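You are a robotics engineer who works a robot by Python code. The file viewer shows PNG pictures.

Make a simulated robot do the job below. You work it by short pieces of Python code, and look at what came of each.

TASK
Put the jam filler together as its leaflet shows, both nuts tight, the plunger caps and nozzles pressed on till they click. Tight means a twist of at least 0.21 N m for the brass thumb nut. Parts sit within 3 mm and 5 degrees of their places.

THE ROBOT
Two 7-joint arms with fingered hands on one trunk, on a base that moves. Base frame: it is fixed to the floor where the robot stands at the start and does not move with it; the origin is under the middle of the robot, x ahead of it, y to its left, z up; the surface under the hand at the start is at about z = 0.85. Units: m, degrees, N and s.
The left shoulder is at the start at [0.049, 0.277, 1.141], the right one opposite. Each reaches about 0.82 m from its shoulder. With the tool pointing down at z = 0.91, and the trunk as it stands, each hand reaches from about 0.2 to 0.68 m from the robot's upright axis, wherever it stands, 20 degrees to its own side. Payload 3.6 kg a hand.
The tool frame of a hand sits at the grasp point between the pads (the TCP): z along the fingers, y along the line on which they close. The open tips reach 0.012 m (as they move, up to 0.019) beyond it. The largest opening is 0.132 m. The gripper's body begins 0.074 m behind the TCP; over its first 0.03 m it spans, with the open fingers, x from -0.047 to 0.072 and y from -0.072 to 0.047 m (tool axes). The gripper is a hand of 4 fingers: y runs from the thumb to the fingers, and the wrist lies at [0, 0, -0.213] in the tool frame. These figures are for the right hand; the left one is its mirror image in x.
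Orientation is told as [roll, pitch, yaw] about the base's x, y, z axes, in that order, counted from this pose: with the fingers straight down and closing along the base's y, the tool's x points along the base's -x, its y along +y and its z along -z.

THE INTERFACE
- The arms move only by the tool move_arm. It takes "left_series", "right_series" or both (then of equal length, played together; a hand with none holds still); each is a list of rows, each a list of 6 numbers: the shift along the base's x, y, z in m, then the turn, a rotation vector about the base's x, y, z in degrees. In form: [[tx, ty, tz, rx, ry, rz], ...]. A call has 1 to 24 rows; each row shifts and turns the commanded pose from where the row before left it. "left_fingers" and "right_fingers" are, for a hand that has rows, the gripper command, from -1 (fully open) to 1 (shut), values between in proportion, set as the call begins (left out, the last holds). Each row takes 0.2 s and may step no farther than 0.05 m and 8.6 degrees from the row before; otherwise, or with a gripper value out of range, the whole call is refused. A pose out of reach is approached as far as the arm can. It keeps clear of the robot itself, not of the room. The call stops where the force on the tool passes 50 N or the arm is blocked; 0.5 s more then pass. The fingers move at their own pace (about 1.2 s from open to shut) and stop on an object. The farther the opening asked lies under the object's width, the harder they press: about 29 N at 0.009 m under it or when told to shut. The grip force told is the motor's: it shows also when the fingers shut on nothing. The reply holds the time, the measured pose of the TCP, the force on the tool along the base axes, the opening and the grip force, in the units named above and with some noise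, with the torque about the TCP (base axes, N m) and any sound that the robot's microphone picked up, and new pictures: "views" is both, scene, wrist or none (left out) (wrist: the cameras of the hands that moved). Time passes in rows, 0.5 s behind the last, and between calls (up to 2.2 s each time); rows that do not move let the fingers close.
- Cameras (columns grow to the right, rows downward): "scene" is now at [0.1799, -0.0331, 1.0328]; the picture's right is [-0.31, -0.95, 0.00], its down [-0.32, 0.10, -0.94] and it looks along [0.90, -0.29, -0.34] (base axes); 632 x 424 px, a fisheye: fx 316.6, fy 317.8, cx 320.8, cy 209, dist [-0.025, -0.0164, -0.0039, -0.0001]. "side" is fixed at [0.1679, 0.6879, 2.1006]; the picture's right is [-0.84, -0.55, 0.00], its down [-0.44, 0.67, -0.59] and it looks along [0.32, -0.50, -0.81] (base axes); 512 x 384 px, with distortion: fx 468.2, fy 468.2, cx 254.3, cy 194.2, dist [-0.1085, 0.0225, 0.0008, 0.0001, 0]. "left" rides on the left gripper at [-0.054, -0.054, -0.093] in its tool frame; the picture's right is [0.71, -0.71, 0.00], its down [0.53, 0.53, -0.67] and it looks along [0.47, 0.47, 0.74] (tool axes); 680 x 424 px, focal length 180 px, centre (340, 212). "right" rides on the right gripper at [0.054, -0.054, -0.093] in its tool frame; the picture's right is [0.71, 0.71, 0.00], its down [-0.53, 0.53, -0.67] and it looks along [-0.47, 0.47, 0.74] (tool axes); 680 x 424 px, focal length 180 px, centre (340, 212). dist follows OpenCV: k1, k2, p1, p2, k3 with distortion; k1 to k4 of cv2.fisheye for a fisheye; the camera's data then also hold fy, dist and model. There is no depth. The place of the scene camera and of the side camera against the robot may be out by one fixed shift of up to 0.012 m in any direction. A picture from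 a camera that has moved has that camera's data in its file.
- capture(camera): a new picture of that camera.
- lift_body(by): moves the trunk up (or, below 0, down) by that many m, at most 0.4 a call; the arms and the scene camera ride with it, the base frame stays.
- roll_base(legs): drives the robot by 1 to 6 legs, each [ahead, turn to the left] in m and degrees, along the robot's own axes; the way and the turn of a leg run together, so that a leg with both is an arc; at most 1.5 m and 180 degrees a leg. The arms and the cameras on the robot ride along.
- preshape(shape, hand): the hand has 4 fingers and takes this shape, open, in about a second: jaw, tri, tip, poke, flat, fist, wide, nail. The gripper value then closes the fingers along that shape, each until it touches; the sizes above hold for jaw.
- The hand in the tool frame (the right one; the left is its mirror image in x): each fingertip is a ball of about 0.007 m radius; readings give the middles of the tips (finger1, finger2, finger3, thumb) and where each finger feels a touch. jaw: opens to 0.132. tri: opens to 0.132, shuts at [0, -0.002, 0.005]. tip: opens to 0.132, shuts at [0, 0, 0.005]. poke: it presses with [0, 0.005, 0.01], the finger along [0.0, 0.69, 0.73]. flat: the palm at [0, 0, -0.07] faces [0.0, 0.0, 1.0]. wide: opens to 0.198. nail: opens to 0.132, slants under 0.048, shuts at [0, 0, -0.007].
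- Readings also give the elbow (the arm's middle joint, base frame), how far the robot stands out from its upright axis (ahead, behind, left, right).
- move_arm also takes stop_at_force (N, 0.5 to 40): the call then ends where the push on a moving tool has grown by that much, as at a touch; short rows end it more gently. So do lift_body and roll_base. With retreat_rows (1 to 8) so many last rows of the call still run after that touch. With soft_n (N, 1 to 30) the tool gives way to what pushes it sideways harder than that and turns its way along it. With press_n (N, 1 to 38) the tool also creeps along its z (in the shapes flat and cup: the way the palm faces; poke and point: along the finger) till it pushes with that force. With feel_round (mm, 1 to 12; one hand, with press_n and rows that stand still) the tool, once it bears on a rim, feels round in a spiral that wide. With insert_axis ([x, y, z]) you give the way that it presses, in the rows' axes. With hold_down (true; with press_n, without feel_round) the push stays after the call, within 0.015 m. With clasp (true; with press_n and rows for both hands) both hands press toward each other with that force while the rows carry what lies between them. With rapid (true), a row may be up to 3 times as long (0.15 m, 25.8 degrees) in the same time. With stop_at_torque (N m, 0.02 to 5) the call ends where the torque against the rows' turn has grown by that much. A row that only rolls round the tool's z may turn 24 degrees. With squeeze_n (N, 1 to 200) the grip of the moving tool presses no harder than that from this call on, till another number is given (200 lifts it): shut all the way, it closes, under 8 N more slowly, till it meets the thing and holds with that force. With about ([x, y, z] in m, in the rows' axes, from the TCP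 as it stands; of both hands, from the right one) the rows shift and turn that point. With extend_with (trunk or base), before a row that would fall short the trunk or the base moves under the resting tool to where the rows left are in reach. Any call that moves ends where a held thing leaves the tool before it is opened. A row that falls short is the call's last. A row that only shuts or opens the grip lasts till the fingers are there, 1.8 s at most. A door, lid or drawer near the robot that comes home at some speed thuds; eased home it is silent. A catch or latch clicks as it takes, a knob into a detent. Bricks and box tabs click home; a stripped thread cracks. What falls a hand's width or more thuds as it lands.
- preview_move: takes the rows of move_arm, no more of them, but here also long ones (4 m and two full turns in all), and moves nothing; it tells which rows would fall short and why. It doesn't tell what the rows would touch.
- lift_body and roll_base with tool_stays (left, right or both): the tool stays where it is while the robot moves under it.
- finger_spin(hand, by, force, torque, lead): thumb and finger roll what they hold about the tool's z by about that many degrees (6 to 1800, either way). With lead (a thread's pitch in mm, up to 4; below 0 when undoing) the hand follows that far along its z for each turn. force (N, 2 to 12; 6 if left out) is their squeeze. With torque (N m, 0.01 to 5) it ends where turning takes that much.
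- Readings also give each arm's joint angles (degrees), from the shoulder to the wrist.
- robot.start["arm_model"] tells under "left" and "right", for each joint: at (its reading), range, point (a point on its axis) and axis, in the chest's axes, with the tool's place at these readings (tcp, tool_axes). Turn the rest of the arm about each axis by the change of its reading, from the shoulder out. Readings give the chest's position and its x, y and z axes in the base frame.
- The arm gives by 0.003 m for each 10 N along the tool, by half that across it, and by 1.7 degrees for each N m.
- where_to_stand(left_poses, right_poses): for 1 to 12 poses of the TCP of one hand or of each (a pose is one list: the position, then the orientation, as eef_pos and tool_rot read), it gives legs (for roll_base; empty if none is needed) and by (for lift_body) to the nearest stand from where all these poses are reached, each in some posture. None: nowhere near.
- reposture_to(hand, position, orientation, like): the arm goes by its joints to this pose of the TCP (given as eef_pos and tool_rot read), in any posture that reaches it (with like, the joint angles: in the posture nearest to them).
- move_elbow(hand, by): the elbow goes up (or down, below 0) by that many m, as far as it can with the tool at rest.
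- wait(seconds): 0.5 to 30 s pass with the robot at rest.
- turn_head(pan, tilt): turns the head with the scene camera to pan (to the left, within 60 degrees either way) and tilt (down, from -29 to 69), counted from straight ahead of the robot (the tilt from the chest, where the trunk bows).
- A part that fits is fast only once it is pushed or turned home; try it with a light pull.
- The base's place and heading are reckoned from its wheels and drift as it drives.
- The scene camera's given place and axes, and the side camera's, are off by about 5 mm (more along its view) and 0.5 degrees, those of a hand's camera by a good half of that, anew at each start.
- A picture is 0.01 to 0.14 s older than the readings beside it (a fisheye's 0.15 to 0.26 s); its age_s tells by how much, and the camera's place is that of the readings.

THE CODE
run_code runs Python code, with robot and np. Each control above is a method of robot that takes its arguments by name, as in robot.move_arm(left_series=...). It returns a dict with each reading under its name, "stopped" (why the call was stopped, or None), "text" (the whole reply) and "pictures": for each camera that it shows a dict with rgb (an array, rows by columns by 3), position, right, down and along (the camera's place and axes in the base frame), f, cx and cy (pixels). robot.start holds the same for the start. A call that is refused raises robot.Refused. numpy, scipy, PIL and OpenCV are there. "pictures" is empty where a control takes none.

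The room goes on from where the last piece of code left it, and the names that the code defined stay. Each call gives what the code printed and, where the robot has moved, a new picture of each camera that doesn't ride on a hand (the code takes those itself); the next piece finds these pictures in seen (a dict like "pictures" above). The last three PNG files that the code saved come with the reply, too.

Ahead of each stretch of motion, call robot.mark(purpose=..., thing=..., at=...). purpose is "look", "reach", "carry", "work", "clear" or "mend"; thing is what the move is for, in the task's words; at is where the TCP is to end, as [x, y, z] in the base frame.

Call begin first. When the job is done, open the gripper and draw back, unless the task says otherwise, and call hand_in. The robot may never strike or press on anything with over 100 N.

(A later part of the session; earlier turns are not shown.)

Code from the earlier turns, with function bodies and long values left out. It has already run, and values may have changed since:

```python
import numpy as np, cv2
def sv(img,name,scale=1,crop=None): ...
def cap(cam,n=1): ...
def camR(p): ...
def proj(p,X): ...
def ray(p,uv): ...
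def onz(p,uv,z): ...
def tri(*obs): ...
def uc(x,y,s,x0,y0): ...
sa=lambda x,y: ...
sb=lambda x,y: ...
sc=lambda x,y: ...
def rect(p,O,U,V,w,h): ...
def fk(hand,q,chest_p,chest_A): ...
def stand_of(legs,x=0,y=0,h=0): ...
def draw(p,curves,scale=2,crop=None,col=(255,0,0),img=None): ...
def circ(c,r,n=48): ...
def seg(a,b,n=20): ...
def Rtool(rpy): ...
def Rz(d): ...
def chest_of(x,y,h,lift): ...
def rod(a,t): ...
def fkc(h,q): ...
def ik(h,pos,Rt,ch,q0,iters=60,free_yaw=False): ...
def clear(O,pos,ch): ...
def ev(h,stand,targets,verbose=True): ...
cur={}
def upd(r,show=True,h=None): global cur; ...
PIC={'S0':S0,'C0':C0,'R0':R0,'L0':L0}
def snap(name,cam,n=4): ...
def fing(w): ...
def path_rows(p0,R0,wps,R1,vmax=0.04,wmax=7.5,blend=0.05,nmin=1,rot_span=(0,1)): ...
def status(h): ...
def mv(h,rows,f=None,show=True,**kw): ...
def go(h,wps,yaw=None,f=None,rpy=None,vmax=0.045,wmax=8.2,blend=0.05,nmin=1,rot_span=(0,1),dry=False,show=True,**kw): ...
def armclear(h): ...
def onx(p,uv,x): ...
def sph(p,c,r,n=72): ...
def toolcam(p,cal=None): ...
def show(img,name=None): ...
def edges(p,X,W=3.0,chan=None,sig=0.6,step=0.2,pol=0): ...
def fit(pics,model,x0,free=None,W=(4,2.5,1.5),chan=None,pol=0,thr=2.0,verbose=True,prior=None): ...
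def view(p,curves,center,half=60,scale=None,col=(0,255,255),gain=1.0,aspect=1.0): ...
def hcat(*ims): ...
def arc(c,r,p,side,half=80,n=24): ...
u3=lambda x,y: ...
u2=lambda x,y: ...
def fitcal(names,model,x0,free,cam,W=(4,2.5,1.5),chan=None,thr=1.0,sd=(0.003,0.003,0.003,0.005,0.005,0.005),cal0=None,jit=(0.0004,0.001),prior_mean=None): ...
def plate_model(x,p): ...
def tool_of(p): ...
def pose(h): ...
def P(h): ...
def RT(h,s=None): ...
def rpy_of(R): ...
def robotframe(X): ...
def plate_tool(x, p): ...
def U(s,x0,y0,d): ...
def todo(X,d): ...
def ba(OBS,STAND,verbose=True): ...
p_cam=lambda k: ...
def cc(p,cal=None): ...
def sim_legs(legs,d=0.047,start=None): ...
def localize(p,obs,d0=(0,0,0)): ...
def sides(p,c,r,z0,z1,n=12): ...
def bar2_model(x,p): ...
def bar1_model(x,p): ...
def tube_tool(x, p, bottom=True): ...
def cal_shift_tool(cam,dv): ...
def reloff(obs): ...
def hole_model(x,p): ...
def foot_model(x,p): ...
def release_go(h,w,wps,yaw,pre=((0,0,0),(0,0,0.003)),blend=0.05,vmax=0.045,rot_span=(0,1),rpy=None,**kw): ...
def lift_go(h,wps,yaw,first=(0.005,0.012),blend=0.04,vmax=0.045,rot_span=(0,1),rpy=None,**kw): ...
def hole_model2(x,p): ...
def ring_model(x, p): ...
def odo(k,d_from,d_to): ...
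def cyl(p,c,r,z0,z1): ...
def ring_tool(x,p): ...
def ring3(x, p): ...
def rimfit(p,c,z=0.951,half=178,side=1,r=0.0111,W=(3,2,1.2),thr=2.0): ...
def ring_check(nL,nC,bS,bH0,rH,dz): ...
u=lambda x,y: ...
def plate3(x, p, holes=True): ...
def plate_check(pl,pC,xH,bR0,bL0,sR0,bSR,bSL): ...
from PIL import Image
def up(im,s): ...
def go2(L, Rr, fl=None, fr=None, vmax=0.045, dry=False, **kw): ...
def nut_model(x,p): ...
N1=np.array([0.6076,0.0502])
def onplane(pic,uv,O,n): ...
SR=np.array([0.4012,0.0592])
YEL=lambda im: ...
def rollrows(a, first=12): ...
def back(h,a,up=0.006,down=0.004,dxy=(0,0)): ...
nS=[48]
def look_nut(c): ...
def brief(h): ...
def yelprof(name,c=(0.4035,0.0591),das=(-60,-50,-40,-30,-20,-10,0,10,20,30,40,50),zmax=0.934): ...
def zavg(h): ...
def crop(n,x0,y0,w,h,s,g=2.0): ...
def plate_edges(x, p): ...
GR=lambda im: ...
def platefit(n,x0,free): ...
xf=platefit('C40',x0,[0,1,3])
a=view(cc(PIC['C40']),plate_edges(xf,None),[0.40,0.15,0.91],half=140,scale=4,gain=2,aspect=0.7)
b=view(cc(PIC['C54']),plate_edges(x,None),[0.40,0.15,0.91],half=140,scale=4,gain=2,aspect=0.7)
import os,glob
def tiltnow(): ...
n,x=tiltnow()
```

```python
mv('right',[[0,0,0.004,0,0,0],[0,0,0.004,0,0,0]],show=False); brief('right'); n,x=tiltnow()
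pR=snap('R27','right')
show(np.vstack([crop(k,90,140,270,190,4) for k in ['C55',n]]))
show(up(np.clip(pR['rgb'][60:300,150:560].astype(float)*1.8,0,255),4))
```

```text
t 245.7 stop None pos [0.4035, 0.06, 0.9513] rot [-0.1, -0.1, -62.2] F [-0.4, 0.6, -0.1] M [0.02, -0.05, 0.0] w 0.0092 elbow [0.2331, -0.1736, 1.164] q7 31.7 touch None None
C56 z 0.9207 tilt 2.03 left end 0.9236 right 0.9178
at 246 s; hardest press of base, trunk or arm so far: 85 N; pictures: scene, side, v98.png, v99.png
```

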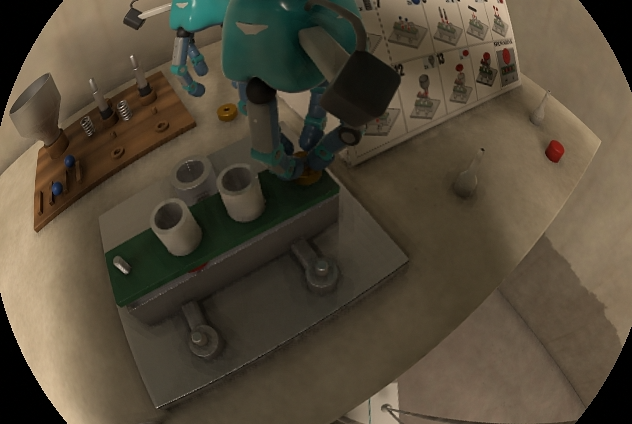

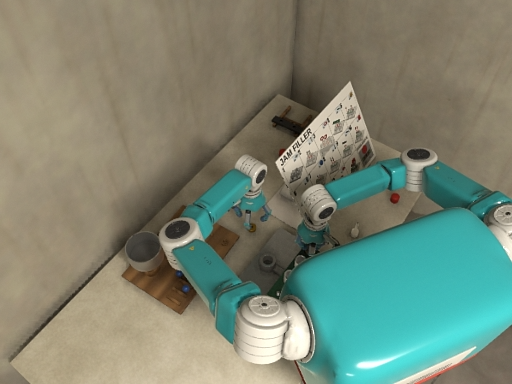

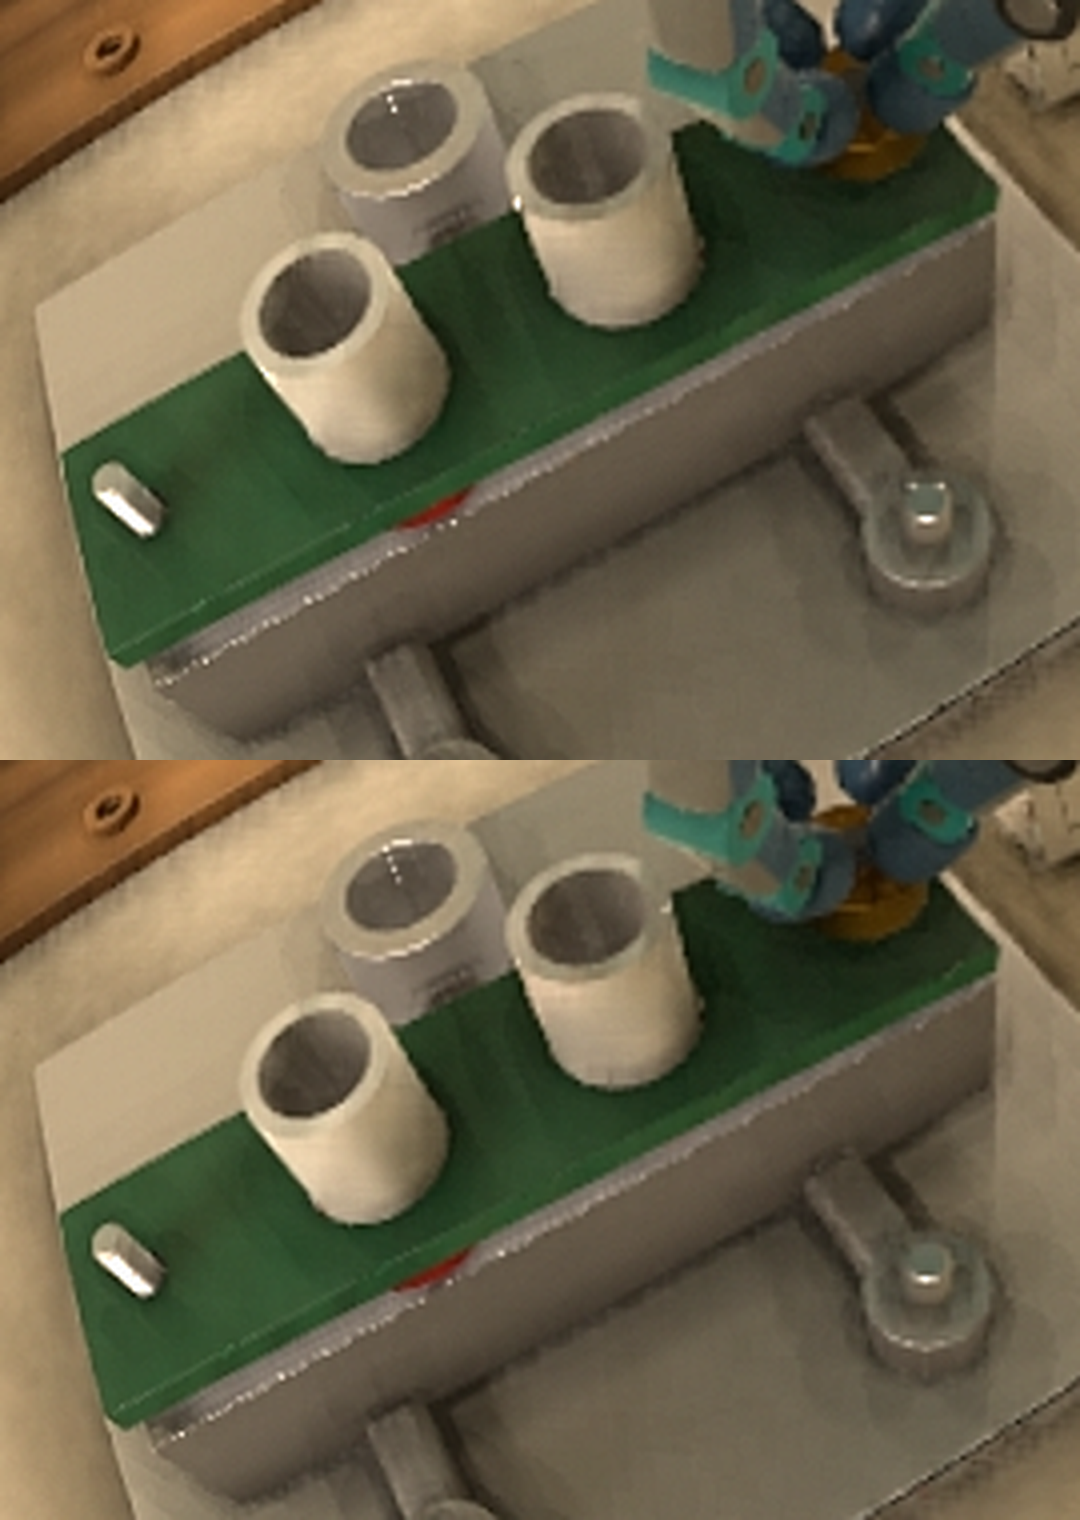

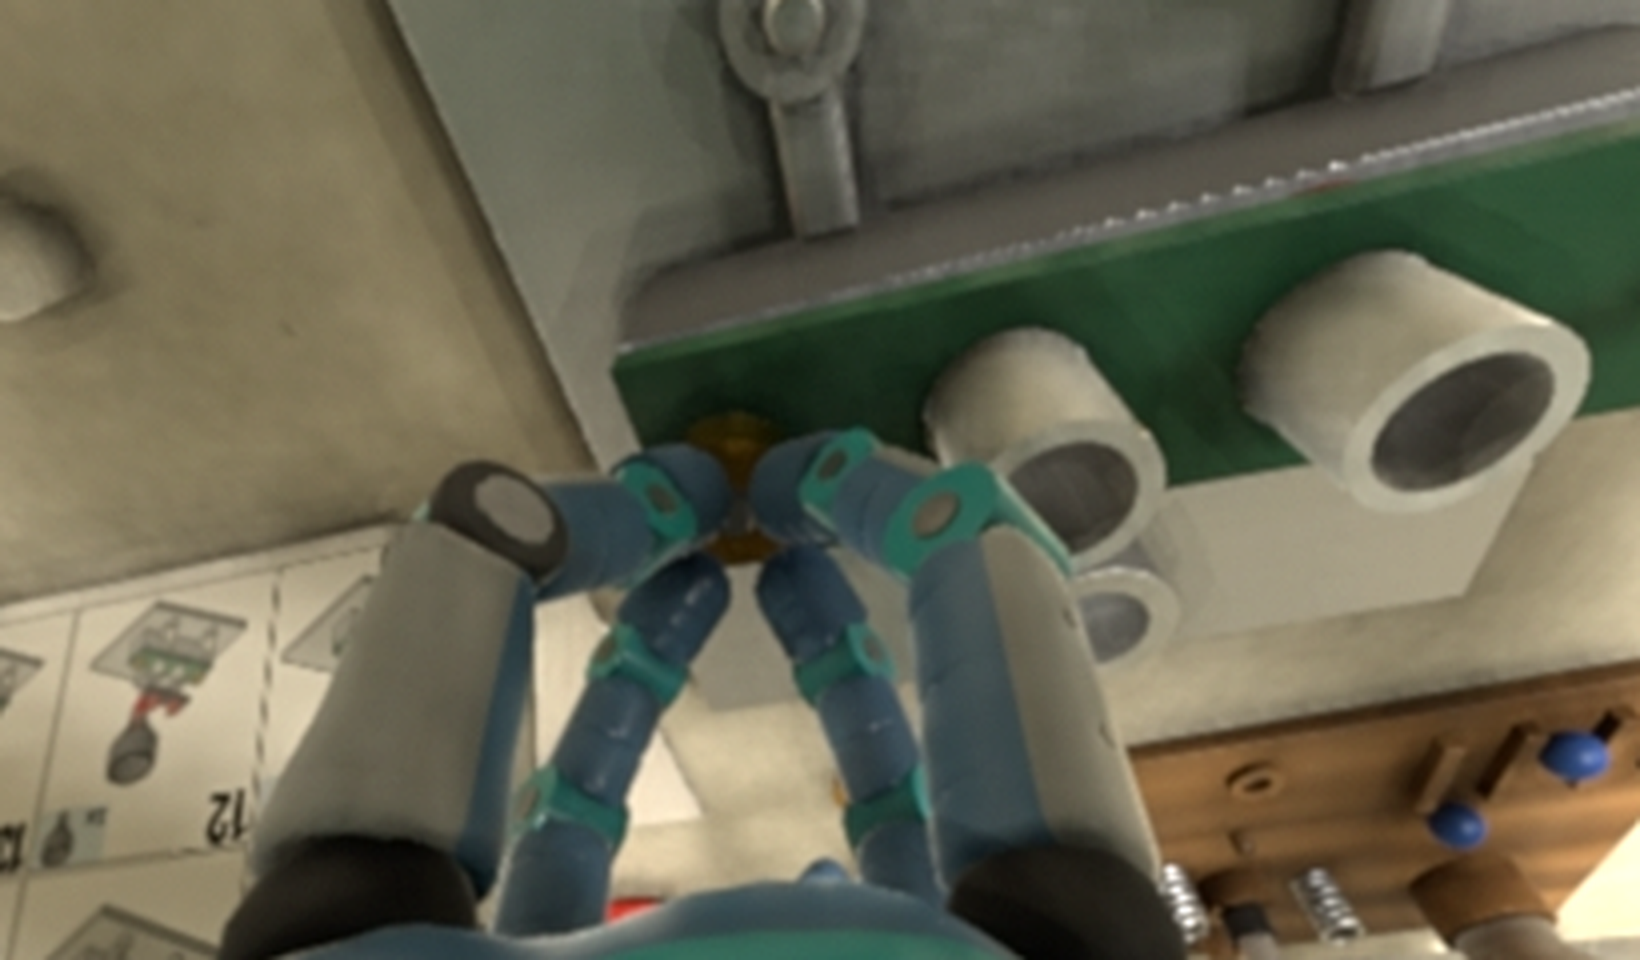

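```python
for n in ['C46','C48','C53','C54','C55','C56']: print(n,yelprof(n,zmax=0.9315 if n in('C46','C48') else 0.929))
show(hcat(*[view(cc(PIC[n]),[circ([0.4035,0.0591,0.924],0.0138)],[SR[0],SR[1],0.925],half=26,scale=11,gain=3) for n in ['C53','C55','C56']]))
```

```text
C46 [   nan    nan 0.9298 0.93   0.9302 0.93   0.93   0.93   0.9298 0.9298 0.9302 0.9296]
C48 [0.9294 0.9284 0.9294 0.9296 0.9286 0.929  0.9288 0.9288 0.9288 0.9284 0.9276    nan]
C53 [   nan 0.924  0.924  0.924  0.925  0.924  0.9238 0.9242 0.9244 0.9236    nan    nan]
C54 [   nan    nan 0.9242 0.924  0.9246 0.9244 0.9242 0.9242    nan    nan    nan 0.9282]
C55 [   nan    nan    nan 0.9242 0.9244 0.925  0.9248 0.9242 0.925  0.9246 0.9236 0.9246]
C56 [   nan    nan    nan 0.924  0.925  0.9252 0.925  0.9246 0.925  0.9246 0.924  0.9246]
view origin 279 146 scale 11
view origin 279 146 scale 11
view origin 279 146 scale 11
at 246 s; hardest press of base, trunk or arm so far: 85 N; pictures: v100.png
```

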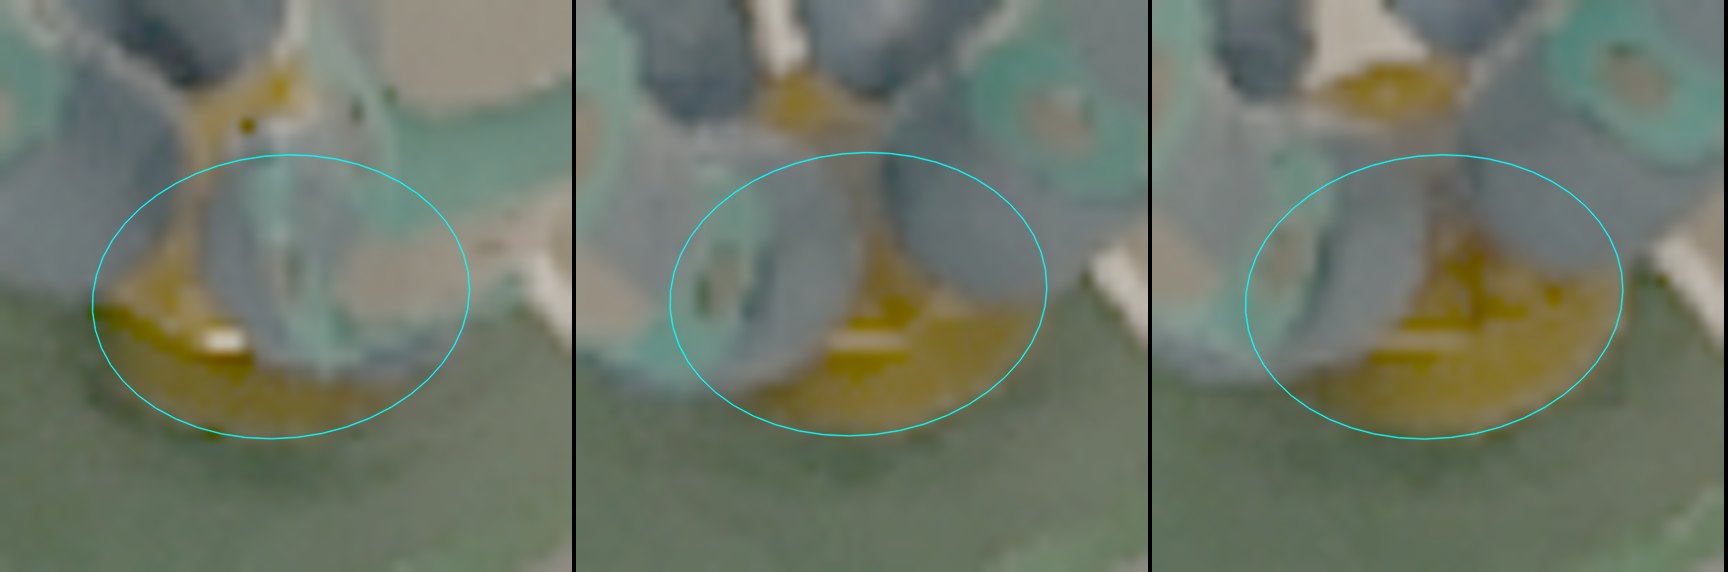

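```python
mv('right',[[0,0,-0.004,0,0,0],[0,0,-0.002,0,0,0]],show=False)
mv('right',rollrows(202),press_n=8,show=False); brief('right'); n,x=tiltnow(); print(yelprof(n,zmax=0.93))
show(np.vstack([crop(k,90,140,270,190,4) for k in ['C56',n]]))
```

```text
t 249.3 stop None pos [0.4013, 0.0619, 0.9461] rot [0.1, -0.3, 139.5] F [-2.7, 0.3, 10.9] M [-0.03, 0.02, -0.07] w 0.0098 elbow [0.2568, -0.174, 1.2405] q7 -165.1 touch [[0.0109, -0.0004, 0.0131], [0.0013, 0.0099, 0.0135], [-0.0099, -0.0001, 0.0124], None] None
C57 z 0.9191 tilt 1.48 left end 0.9213 right 0.917
[0.9256 0.9276 0.929  0.9292    nan    nan 0.924  0.9254 0.9254 0.9252 0.9254 0.9244]
at 249 s; hardest press of base, trunk or arm so far: 85 N; pictures: scene, side, v101.png
```

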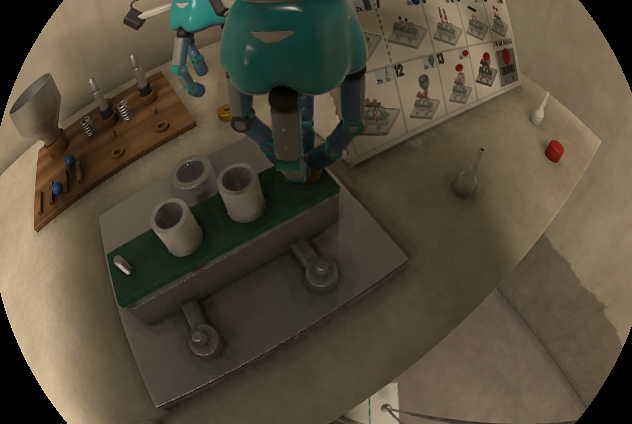

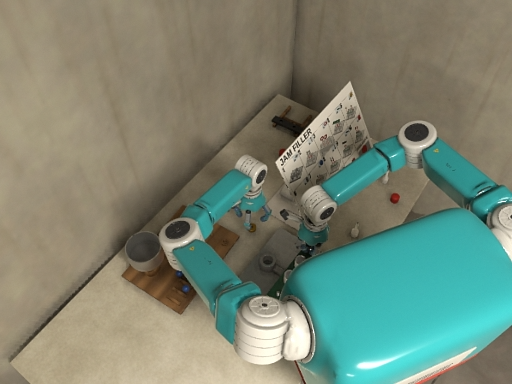

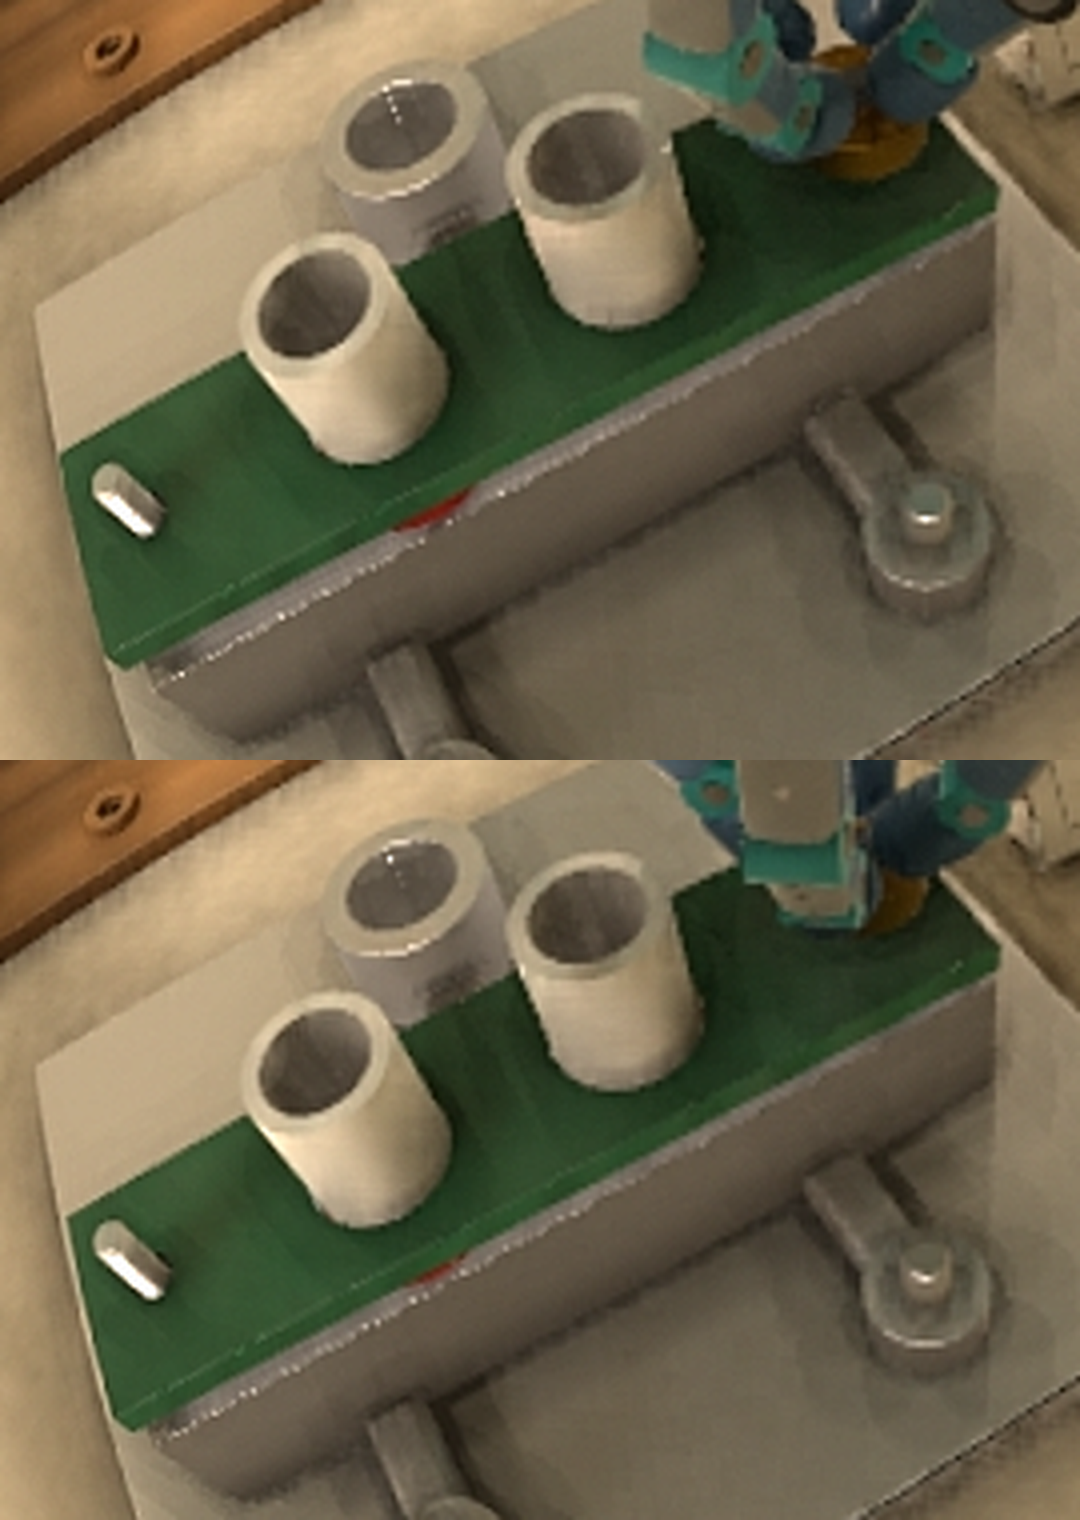

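```python
pl=(np.array(cur['left_eef_pos'])+P('left'))/2; print(pl)
pL=snap('L44','left'); T=toolcam(pL); cL=cc(pL)
N1m=onz(cL,uc(265,316,12,316,133),0.864); print(N1m)
robot.mark(purpose='reach',thing='second brass thumb nut',at=[*N1,0.865])
d=N1-pl[:2]; dz=0.8655-pl[2]
L=[[d[0]/2,d[1]/2,dz*0.2,0,0,3],[d[0]/2,d[1]/2,dz*0.32,0,0,4],[0,0,dz*0.26,0,0,3],[0,0,dz*0.15,0,0,0],[0,0,dz*0.07,0,0,0]]
Rr=[[0,0,0.005,0,0,0],[0,0,0.009,0,0,0],[0,-0.004,0.006,0,0,0],[0,-0.012,0.002,0,0,0],[0,-0.008,0,0,0,0]]
r=robot.move_arm(left_series=L,right_series=Rr); upd(r,False); brief('left'); brief('right')
n,x=tiltnow(); print(yelprof(n,zmax=0.93))
pL=snap('L45','left'); T=toolcam(pL)
show(hcat(crop(n,90,140,270,190,4),view(T,[circ([0,0,0.001],0.014),circ([0,0,0.001],0.004)],[0,0,0],half=63,scale=6,gain=1.5)))
```

```text
[0.6085 0.0482 0.9238]
[0.606  0.0505 0.864 ]
t 250.8 stop None pos [0.6068, 0.0494, 0.8649] rot [0.3, -0.5, 119.7] F [-0.4, 0.6, 0.4] M [0.0, -0.01, -0.01] w 0.0548 elbow [0.5875, 0.3311, 1.1452] q7 120.9 touch None None
t 250.8 stop None pos [0.4029, 0.0361, 0.9649] rot [0.1, -0.3, 139.5] F [-1.0, 0.1, 0.1] M [-0.02, -0.02, -0.01] w 0.0107 elbow [0.2434, -0.1967, 1.254] q7 -167.8 touch None None
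C58 z 0.9193 tilt 1.54 left end 0.9215 right 0.9171
[0.9254 0.9252 0.9254 0.9254 0.925  0.9256 0.9254 0.925  0.925  0.9252 0.9254 0.925 ]
view origin 277 137 scale 6
at 251 s; hardest press of base, trunk or arm so far: 85 N; pictures: scene, side, v102.png
```

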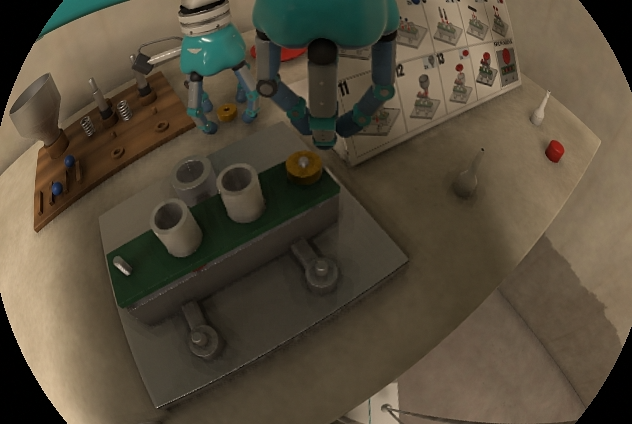

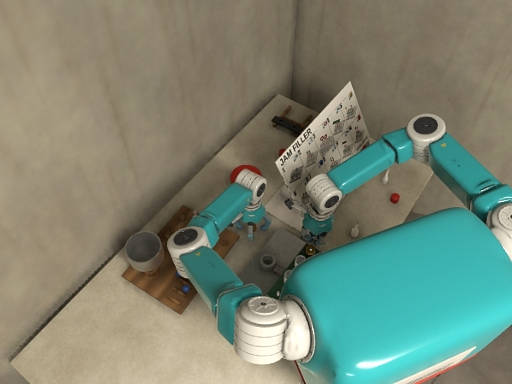

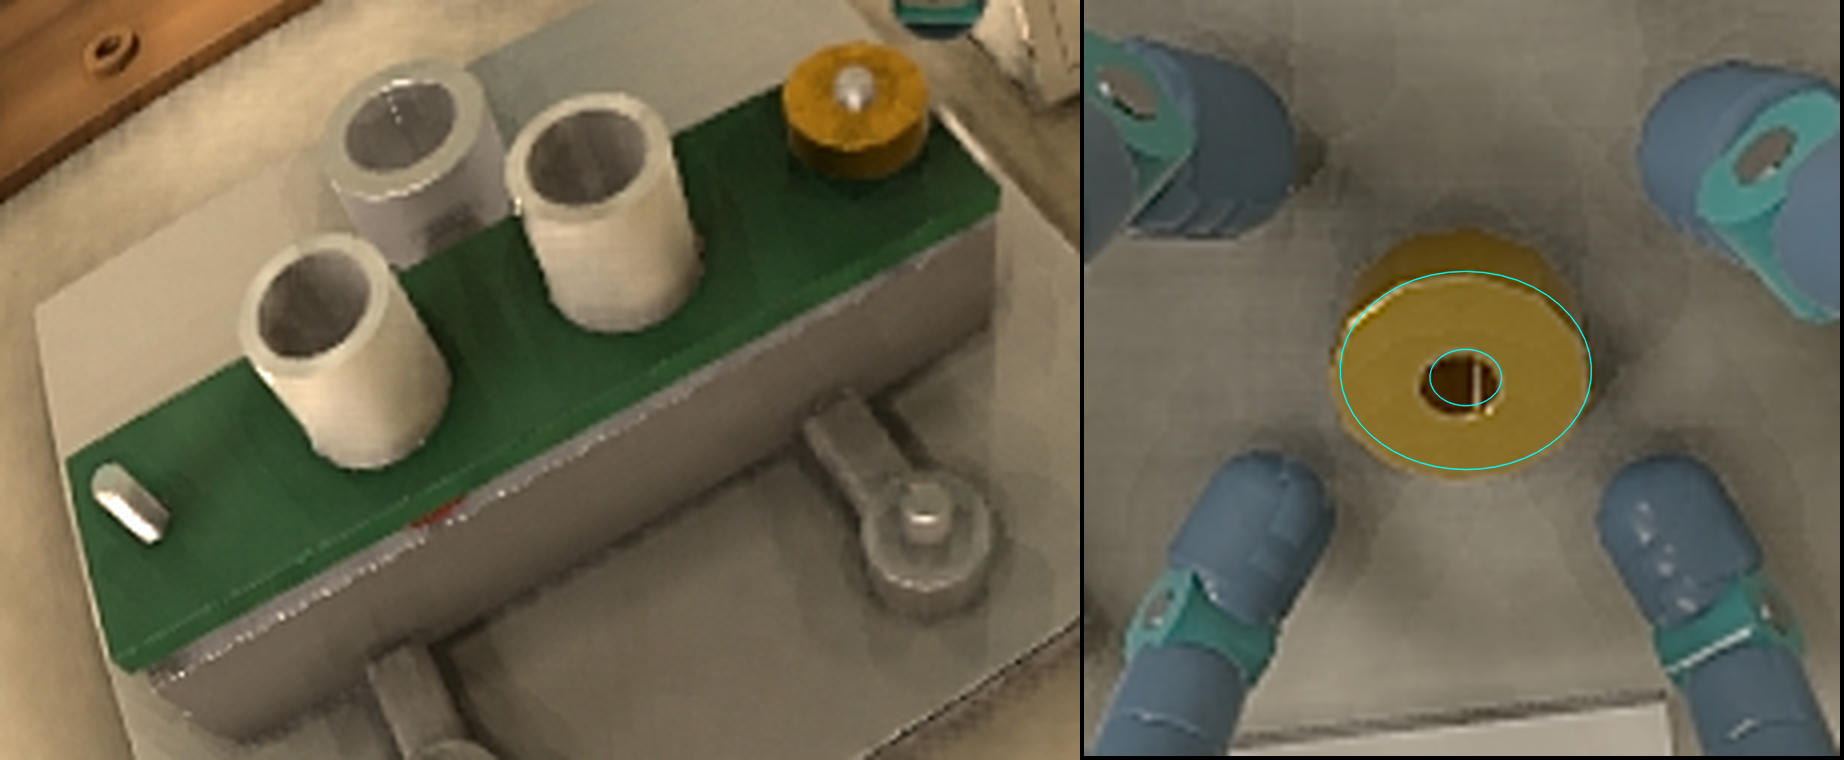

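```python
mv('left',[[0,0,0]]*4,f=1,squeeze_n=14)
robot.mark(purpose='carry',thing='second brass thumb nut to the left stud',at=[0.411,0.2237,0.978])
r=robot.lift_body(by=0.09); upd(r,False); brief('left'); brief('right'); print(cur['chest position'],cur['trunk travel left (down, up)'])
SL=np.array([0.4115,0.2225])
for yaw in (120,130,140):
    rows=path_rows(P('left'),RT('left'),[[0.58,0.08,0.995],[*SL,1.0],[*SL,0.978]],Rtool([0,0,yaw]),0.045,8.2,0.04,1,(0,1))
    print(yaw,len(rows),robot.preview_move(left_series=rows+[[0,0,-0.04,0,0,0]])['text'])
```

```text
t=253.0 stopped=None left pos=[0.6069, 0.0496, 0.8648] rot=[0.3, -0.5, 119.7] F=[0.6, -0.5, 0.7] M=[-0.01, -0.02, 0.04] w=0.0213 grip=14.3 elbow=[0.5846, 0.3301, 1.1469] q=[60.1, 26.4, -69.5, 70.9, -112.6, 79.2, 120.9]
    left_mean force: [-0.03, -0.25, 0.08]
    left_fingertips: [[-0.0181, 0.0002, 0.0052], [-0.0001, 0.0175, 0.0048], [0.0175, -0.0003, 0.0062], [0.0005, -0.0171, 0.0047]]
    left_touch: [[-0.0138, 0.0003, 0.0052], [-0.0003, 0.0142, 0.0056], [0.0126, -0.0005, 0.0058], [-0.0008, -0.0134, 0.0049]]
    left joints allow a turn about the tool's z of: [290.0, -70.0]
    hardest press of base, trunk or arm so far: 85 N
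    stops so far: 2
t 254.7 stop None pos [0.6091, 0.0494, 0.9551] rot [0.3, -0.6, 119.7] F [-0.2, 0.1, -0.6] M [0.0, 0.0, -0.04] w 0.0213 elbow [0.5867, 0.3287, 1.2393] q7 121.0 touch [[-0.0137, -0.0004, 0.0048], [-0.0004, 0.0142, 0.0044], [0.0127, -0.0006, 0.0051], [-0.0007, -0.0127, 0.005]] None
t 254.7 stop None pos [0.4016, 0.0367, 1.055] rot [0.1, -0.5, 139.5] F [-0.3, 0.5, 0.7] M [-0.01, 0.01, 0.02] w 0.0107 elbow [0.2386, -0.1966, 1.3201] q7 -169.0 touch None None
[0.1325, 0.2398, 1.3606] [-0.638, 0.038]
120 9 every row is in reach
left fingertips at the last pose, as now bent (base frame): [[0.403, 0.238, 0.934], [0.397, 0.214, 0.934], [0.42, 0.207, 0.933], [0.426, 0.231, 0.934]]
130 9 every row is in reach
left fingertips at the last pose, as now bent (base frame): [[0.4, 0.236, 0.933], [0.398, 0.211, 0.934], [0.422, 0.209, 0.933], [0.425, 0.233, 0.934]]
140 9 every row is in reach
left fingertips at the last pose, as now bent (base frame): [[0.398, 0.234, 0.934], [0.401, 0.209, 0.934], [0.425, 0.211, 0.933], [0.422, 0.235, 0.934]]
at 255 s; hardest press of base, trunk or arm so far: 85 N; pictures: scene, side
```

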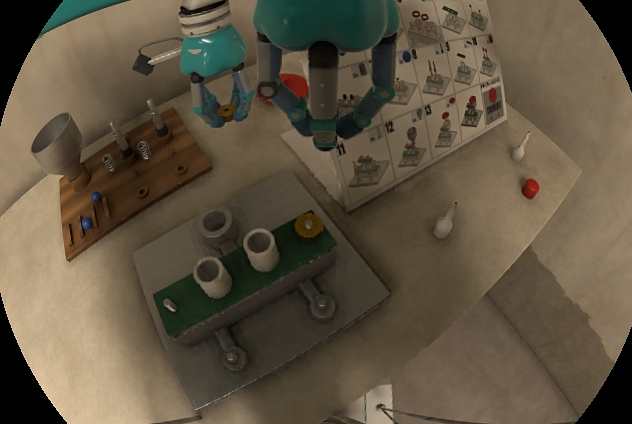

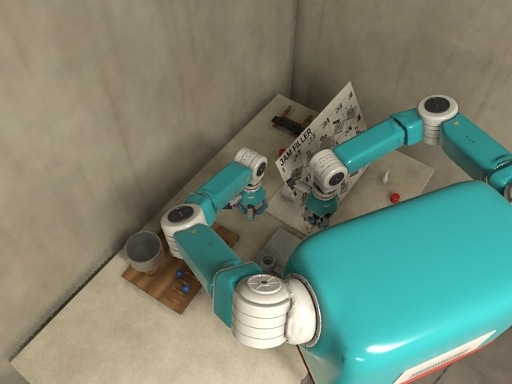

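```python
go('left',[[0.575,0.14,0.99],[0.47,0.215,0.995],[*SL,0.99],[*SL,0.976]],yaw=132,blend=0.05)
pL=snap('L46','left'); nS[0]+=1; pC=snap('C%d'%nS[0],'scene'); cL=cc(pL); cC=cc(pC); print(nS,P('left'),rpy_of(RT('left')))
a=view(cL,[],[*SL,0.955],half=42,scale=10,gain=2.0); b=view(cC,[],[SL[0],SL[1],0.96],half=45,scale=10,gain=2.0)
show(hcat(a,b))
```

```text
t=257.0 stopped=None left pos=[0.4123, 0.2232, 0.9756] rot=[0.2, 0.1, 132.0] F=[-1.1, -0.3, 0.4] M=[0.01, -0.01, -0.01] w=0.0213 grip=14.2 elbow=[0.5802, 0.4577, 1.1851] q=[40.5, 41.1, -74.6, 132.4, -131.5, 94.9, 172.2]
    left_fingertips: [[-0.0181, 0.0002, 0.0052], [-0.0001, 0.0175, 0.0048], [0.0159, 0.0001, 0.0051], [0.0005, -0.0171, 0.0047]]
    left_touch: [[-0.0141, 0.0001, 0.0057], [0.0001, 0.0142, 0.0051], [0.0132, 0.0004, 0.005], [0.0004, -0.0124, 0.0054]]
    left joints allow a turn about the tool's z of: [360.0, -20.0]
    hardest press of base, trunk or arm so far: 85 N
    stops so far: 2
[59] [0.4127 0.2223 0.9765] [  0.0714   0.0422 131.9833]
view origin 296 140 scale 10
view origin 110 250 scale 10
at 257 s; hardest press of base, trunk or arm so far: 85 N; pictures: scene, side, v103.png
```

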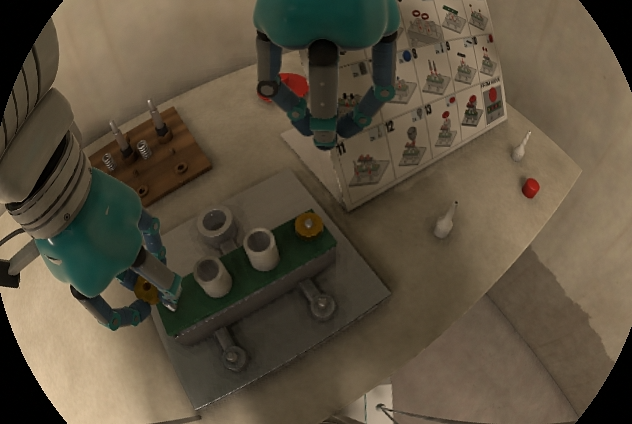

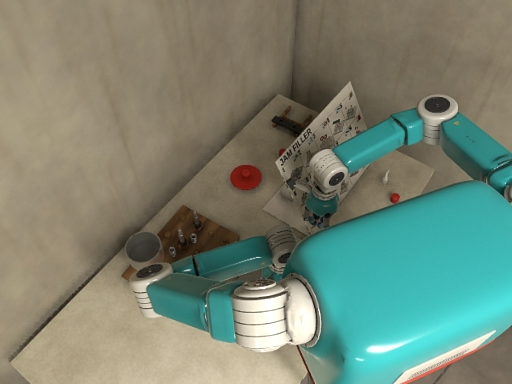

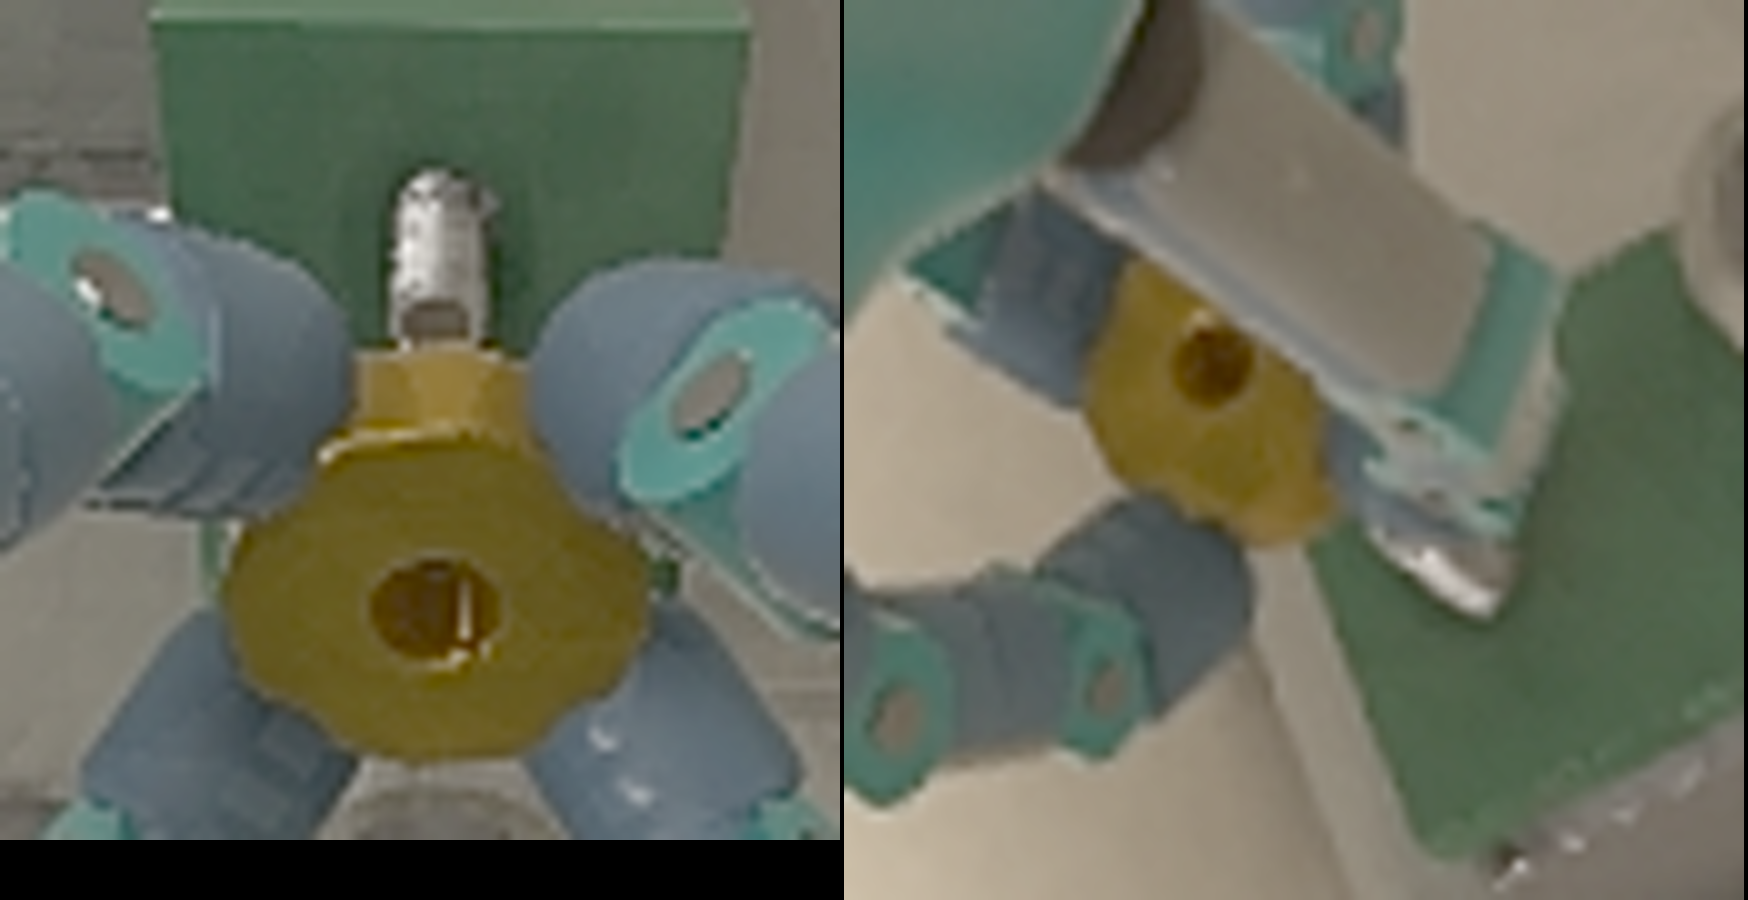

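```python
hn=uc(436,608,10,296,140); hs_=uc(436,331,10,296,140); sn=uc(369,367,10,110,250)
Nn=tri((cL,hn),(cC,sn)); print(Nn)
for zn in (0.975,0.976,0.977):
    a=onz(cL,hn,zn); w=np.linalg.norm(onz(cL,uc(224,598,10,296,140),zn)-onz(cL,uc(648,598,10,296,140),zn)); print(zn,a,w,onz(cC,sn,zn))
print('stud hand',onz(cL,hs_,0.9387))
def stud(x,p): return sides(p,x[:2],0.004,0.924,0.936)
for n in ['C40','C58']:
    print(n,onz(cc(PIC[n]),uc(122,540,4.5,90,140) if n=='C40' else uc(108,480,4,90,140),0.9387))
show(hcat(view(cC,cyl(cC,[0.4125,0.2225],0.004,0.921,0.9387),[SL[0],SL[1],0.94],half=30,scale=14,gain=2.0),view(cL,cyl(cL,onz(cL,hs_,0.9387)[:2],0.004,0.921,0.9387),[SL[0],SL[1],0.94],half=30,scale=14,gain=2.0)))
```

```text
(array([0.4128, 0.2222, 0.9771]), [0.0009, 0.0009])
0.975 [0.412  0.2212 0.975 ] 0.028555027392513962 [0.4152 0.2225 0.975 ]
0.976 [0.4121 0.222  0.976 ] 0.028256137002830372 [0.4145 0.2222 0.976 ]
0.977 [0.4121 0.2228 0.977 ] 0.027957246613146778 [0.4138 0.2218 0.977 ]
stud hand [0.4117 0.2214 0.9387]
C40 [0.4128 0.2204 0.9387]
C58 [0.4129 0.2206 0.9387]
view origin 134 273 scale 14
view origin 308 142 scale 14
at 257 s; hardest press of base, trunk or arm so far: 85 N; pictures: v104.png
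```

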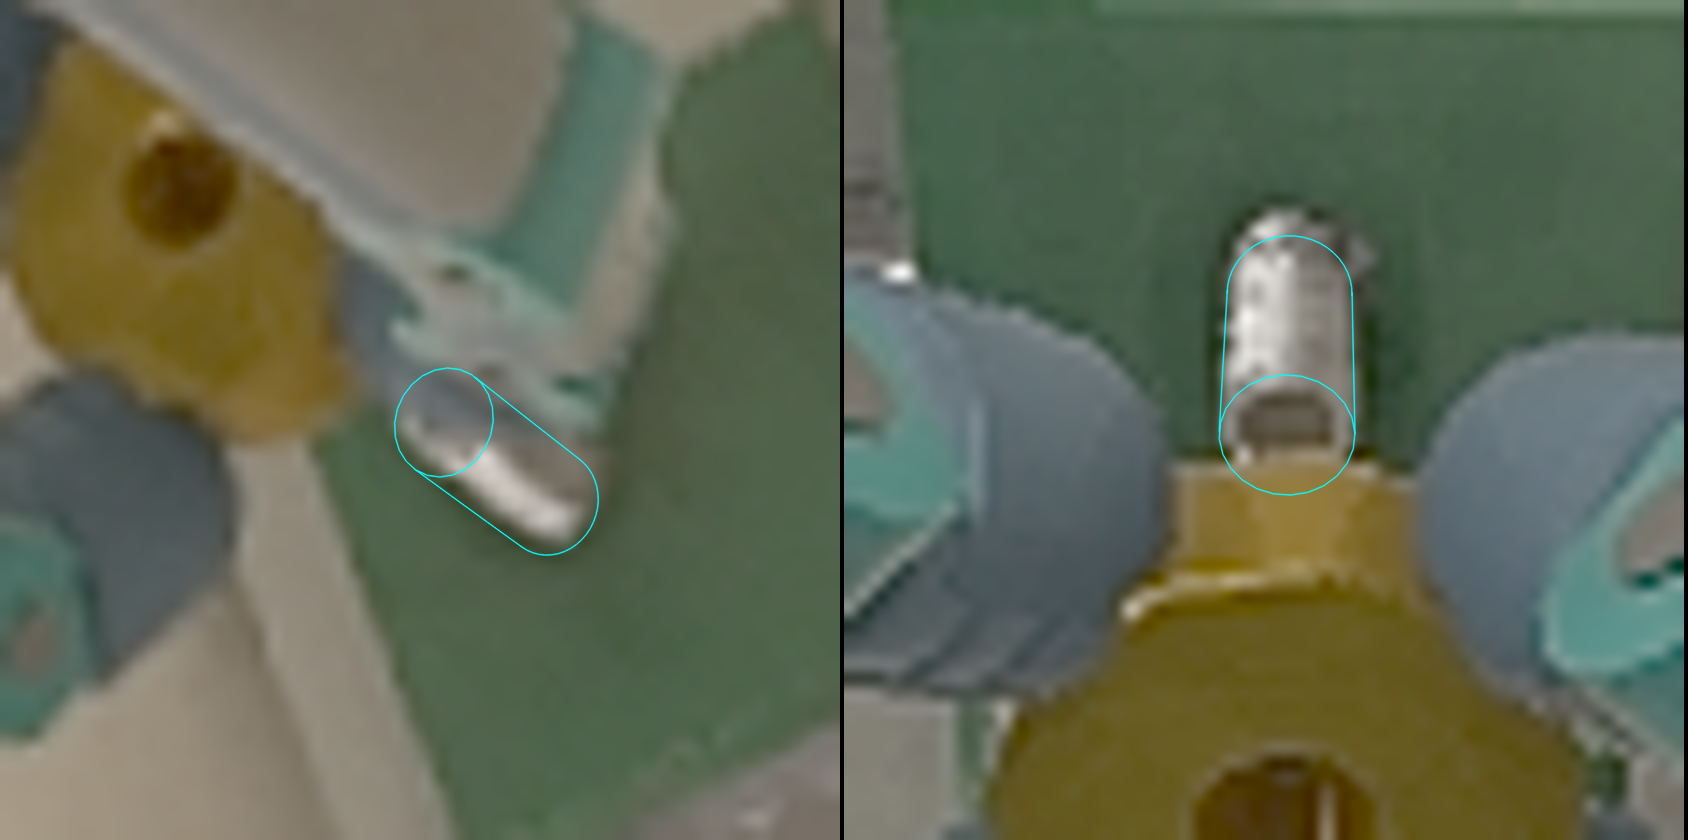

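```python
robot.mark(purpose='carry',thing='second brass thumb nut onto the left stud',at=[0.4117,0.2218,0.939])
mv('left',[[-0.0006,-0.0008,-0.011,0,0,0],[0,0,-0.006,0,0,0]],show=False)
mv('left',[[0,0,-0.003]]*9,stop_at_force=4); print(P('left'))
pL=snap('L47','left'); nS[0]+=1; pC=snap('C%d'%nS[0],'scene'); cL=cc(pL); cC=cc(pC); T=toolcam(pL)
show(hcat(view(T,[circ([0,0,0],0.014),circ([0,0,0],0.004)],[0,0,0],half=55,scale=7,gain=2.0),view(cC,[],[0.41,0.16,0.93],half=100,scale=5,gain=2.0)))
```

```text
t=260.1 stopped=stopped in row 9 (left hand): the force on the tool changed by as much as was asked; the commanded pose now lies on the row's line, as far along as the tool got left pos=[0.41, 0.2225, 0.9391] rot=[-0.1, 0.6, 131.9] F=[0.9, 1.7, 3.0] M=[0.03, -0.03, -0.02] w=0.0211 grip=13.5 elbow=[0.5609, 0.4687, 1.1642] q=[34.7, 39.3, -74.7, 127.3, -138.1, 92.8, 167.4]
    left_fingertips: [[-0.0181, 0.0002, 0.0052], [-0.0001, 0.0175, 0.0048], [0.0159, 0.0001, 0.0051], [0.0005, -0.0171, 0.0047]]
    left_touch: [[-0.0138, -0.0003, 0.0049], [0.0006, 0.0137, 0.0048], [0.0128, 0.0, 0.0048], [-0.0002, -0.014, 0.0052]]
    left joints allow a turn about the tool's z of: [360.0, -40.0]
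    hardest press of base, trunk or arm so far: 85 N
    stops so far: 2
    stopped in row 9 (left hand): the force on the tool changed by as much as was asked; the commanded pose now lies on the row's line, as far along as the tool got
[0.4112 0.2222 0.9389]
view origin 285 145 scale 7
view origin 121 175 scale 5
at 260 s; hardest press of base, trunk or arm so far: 85 N; pictures: scene, side, v105.png
```

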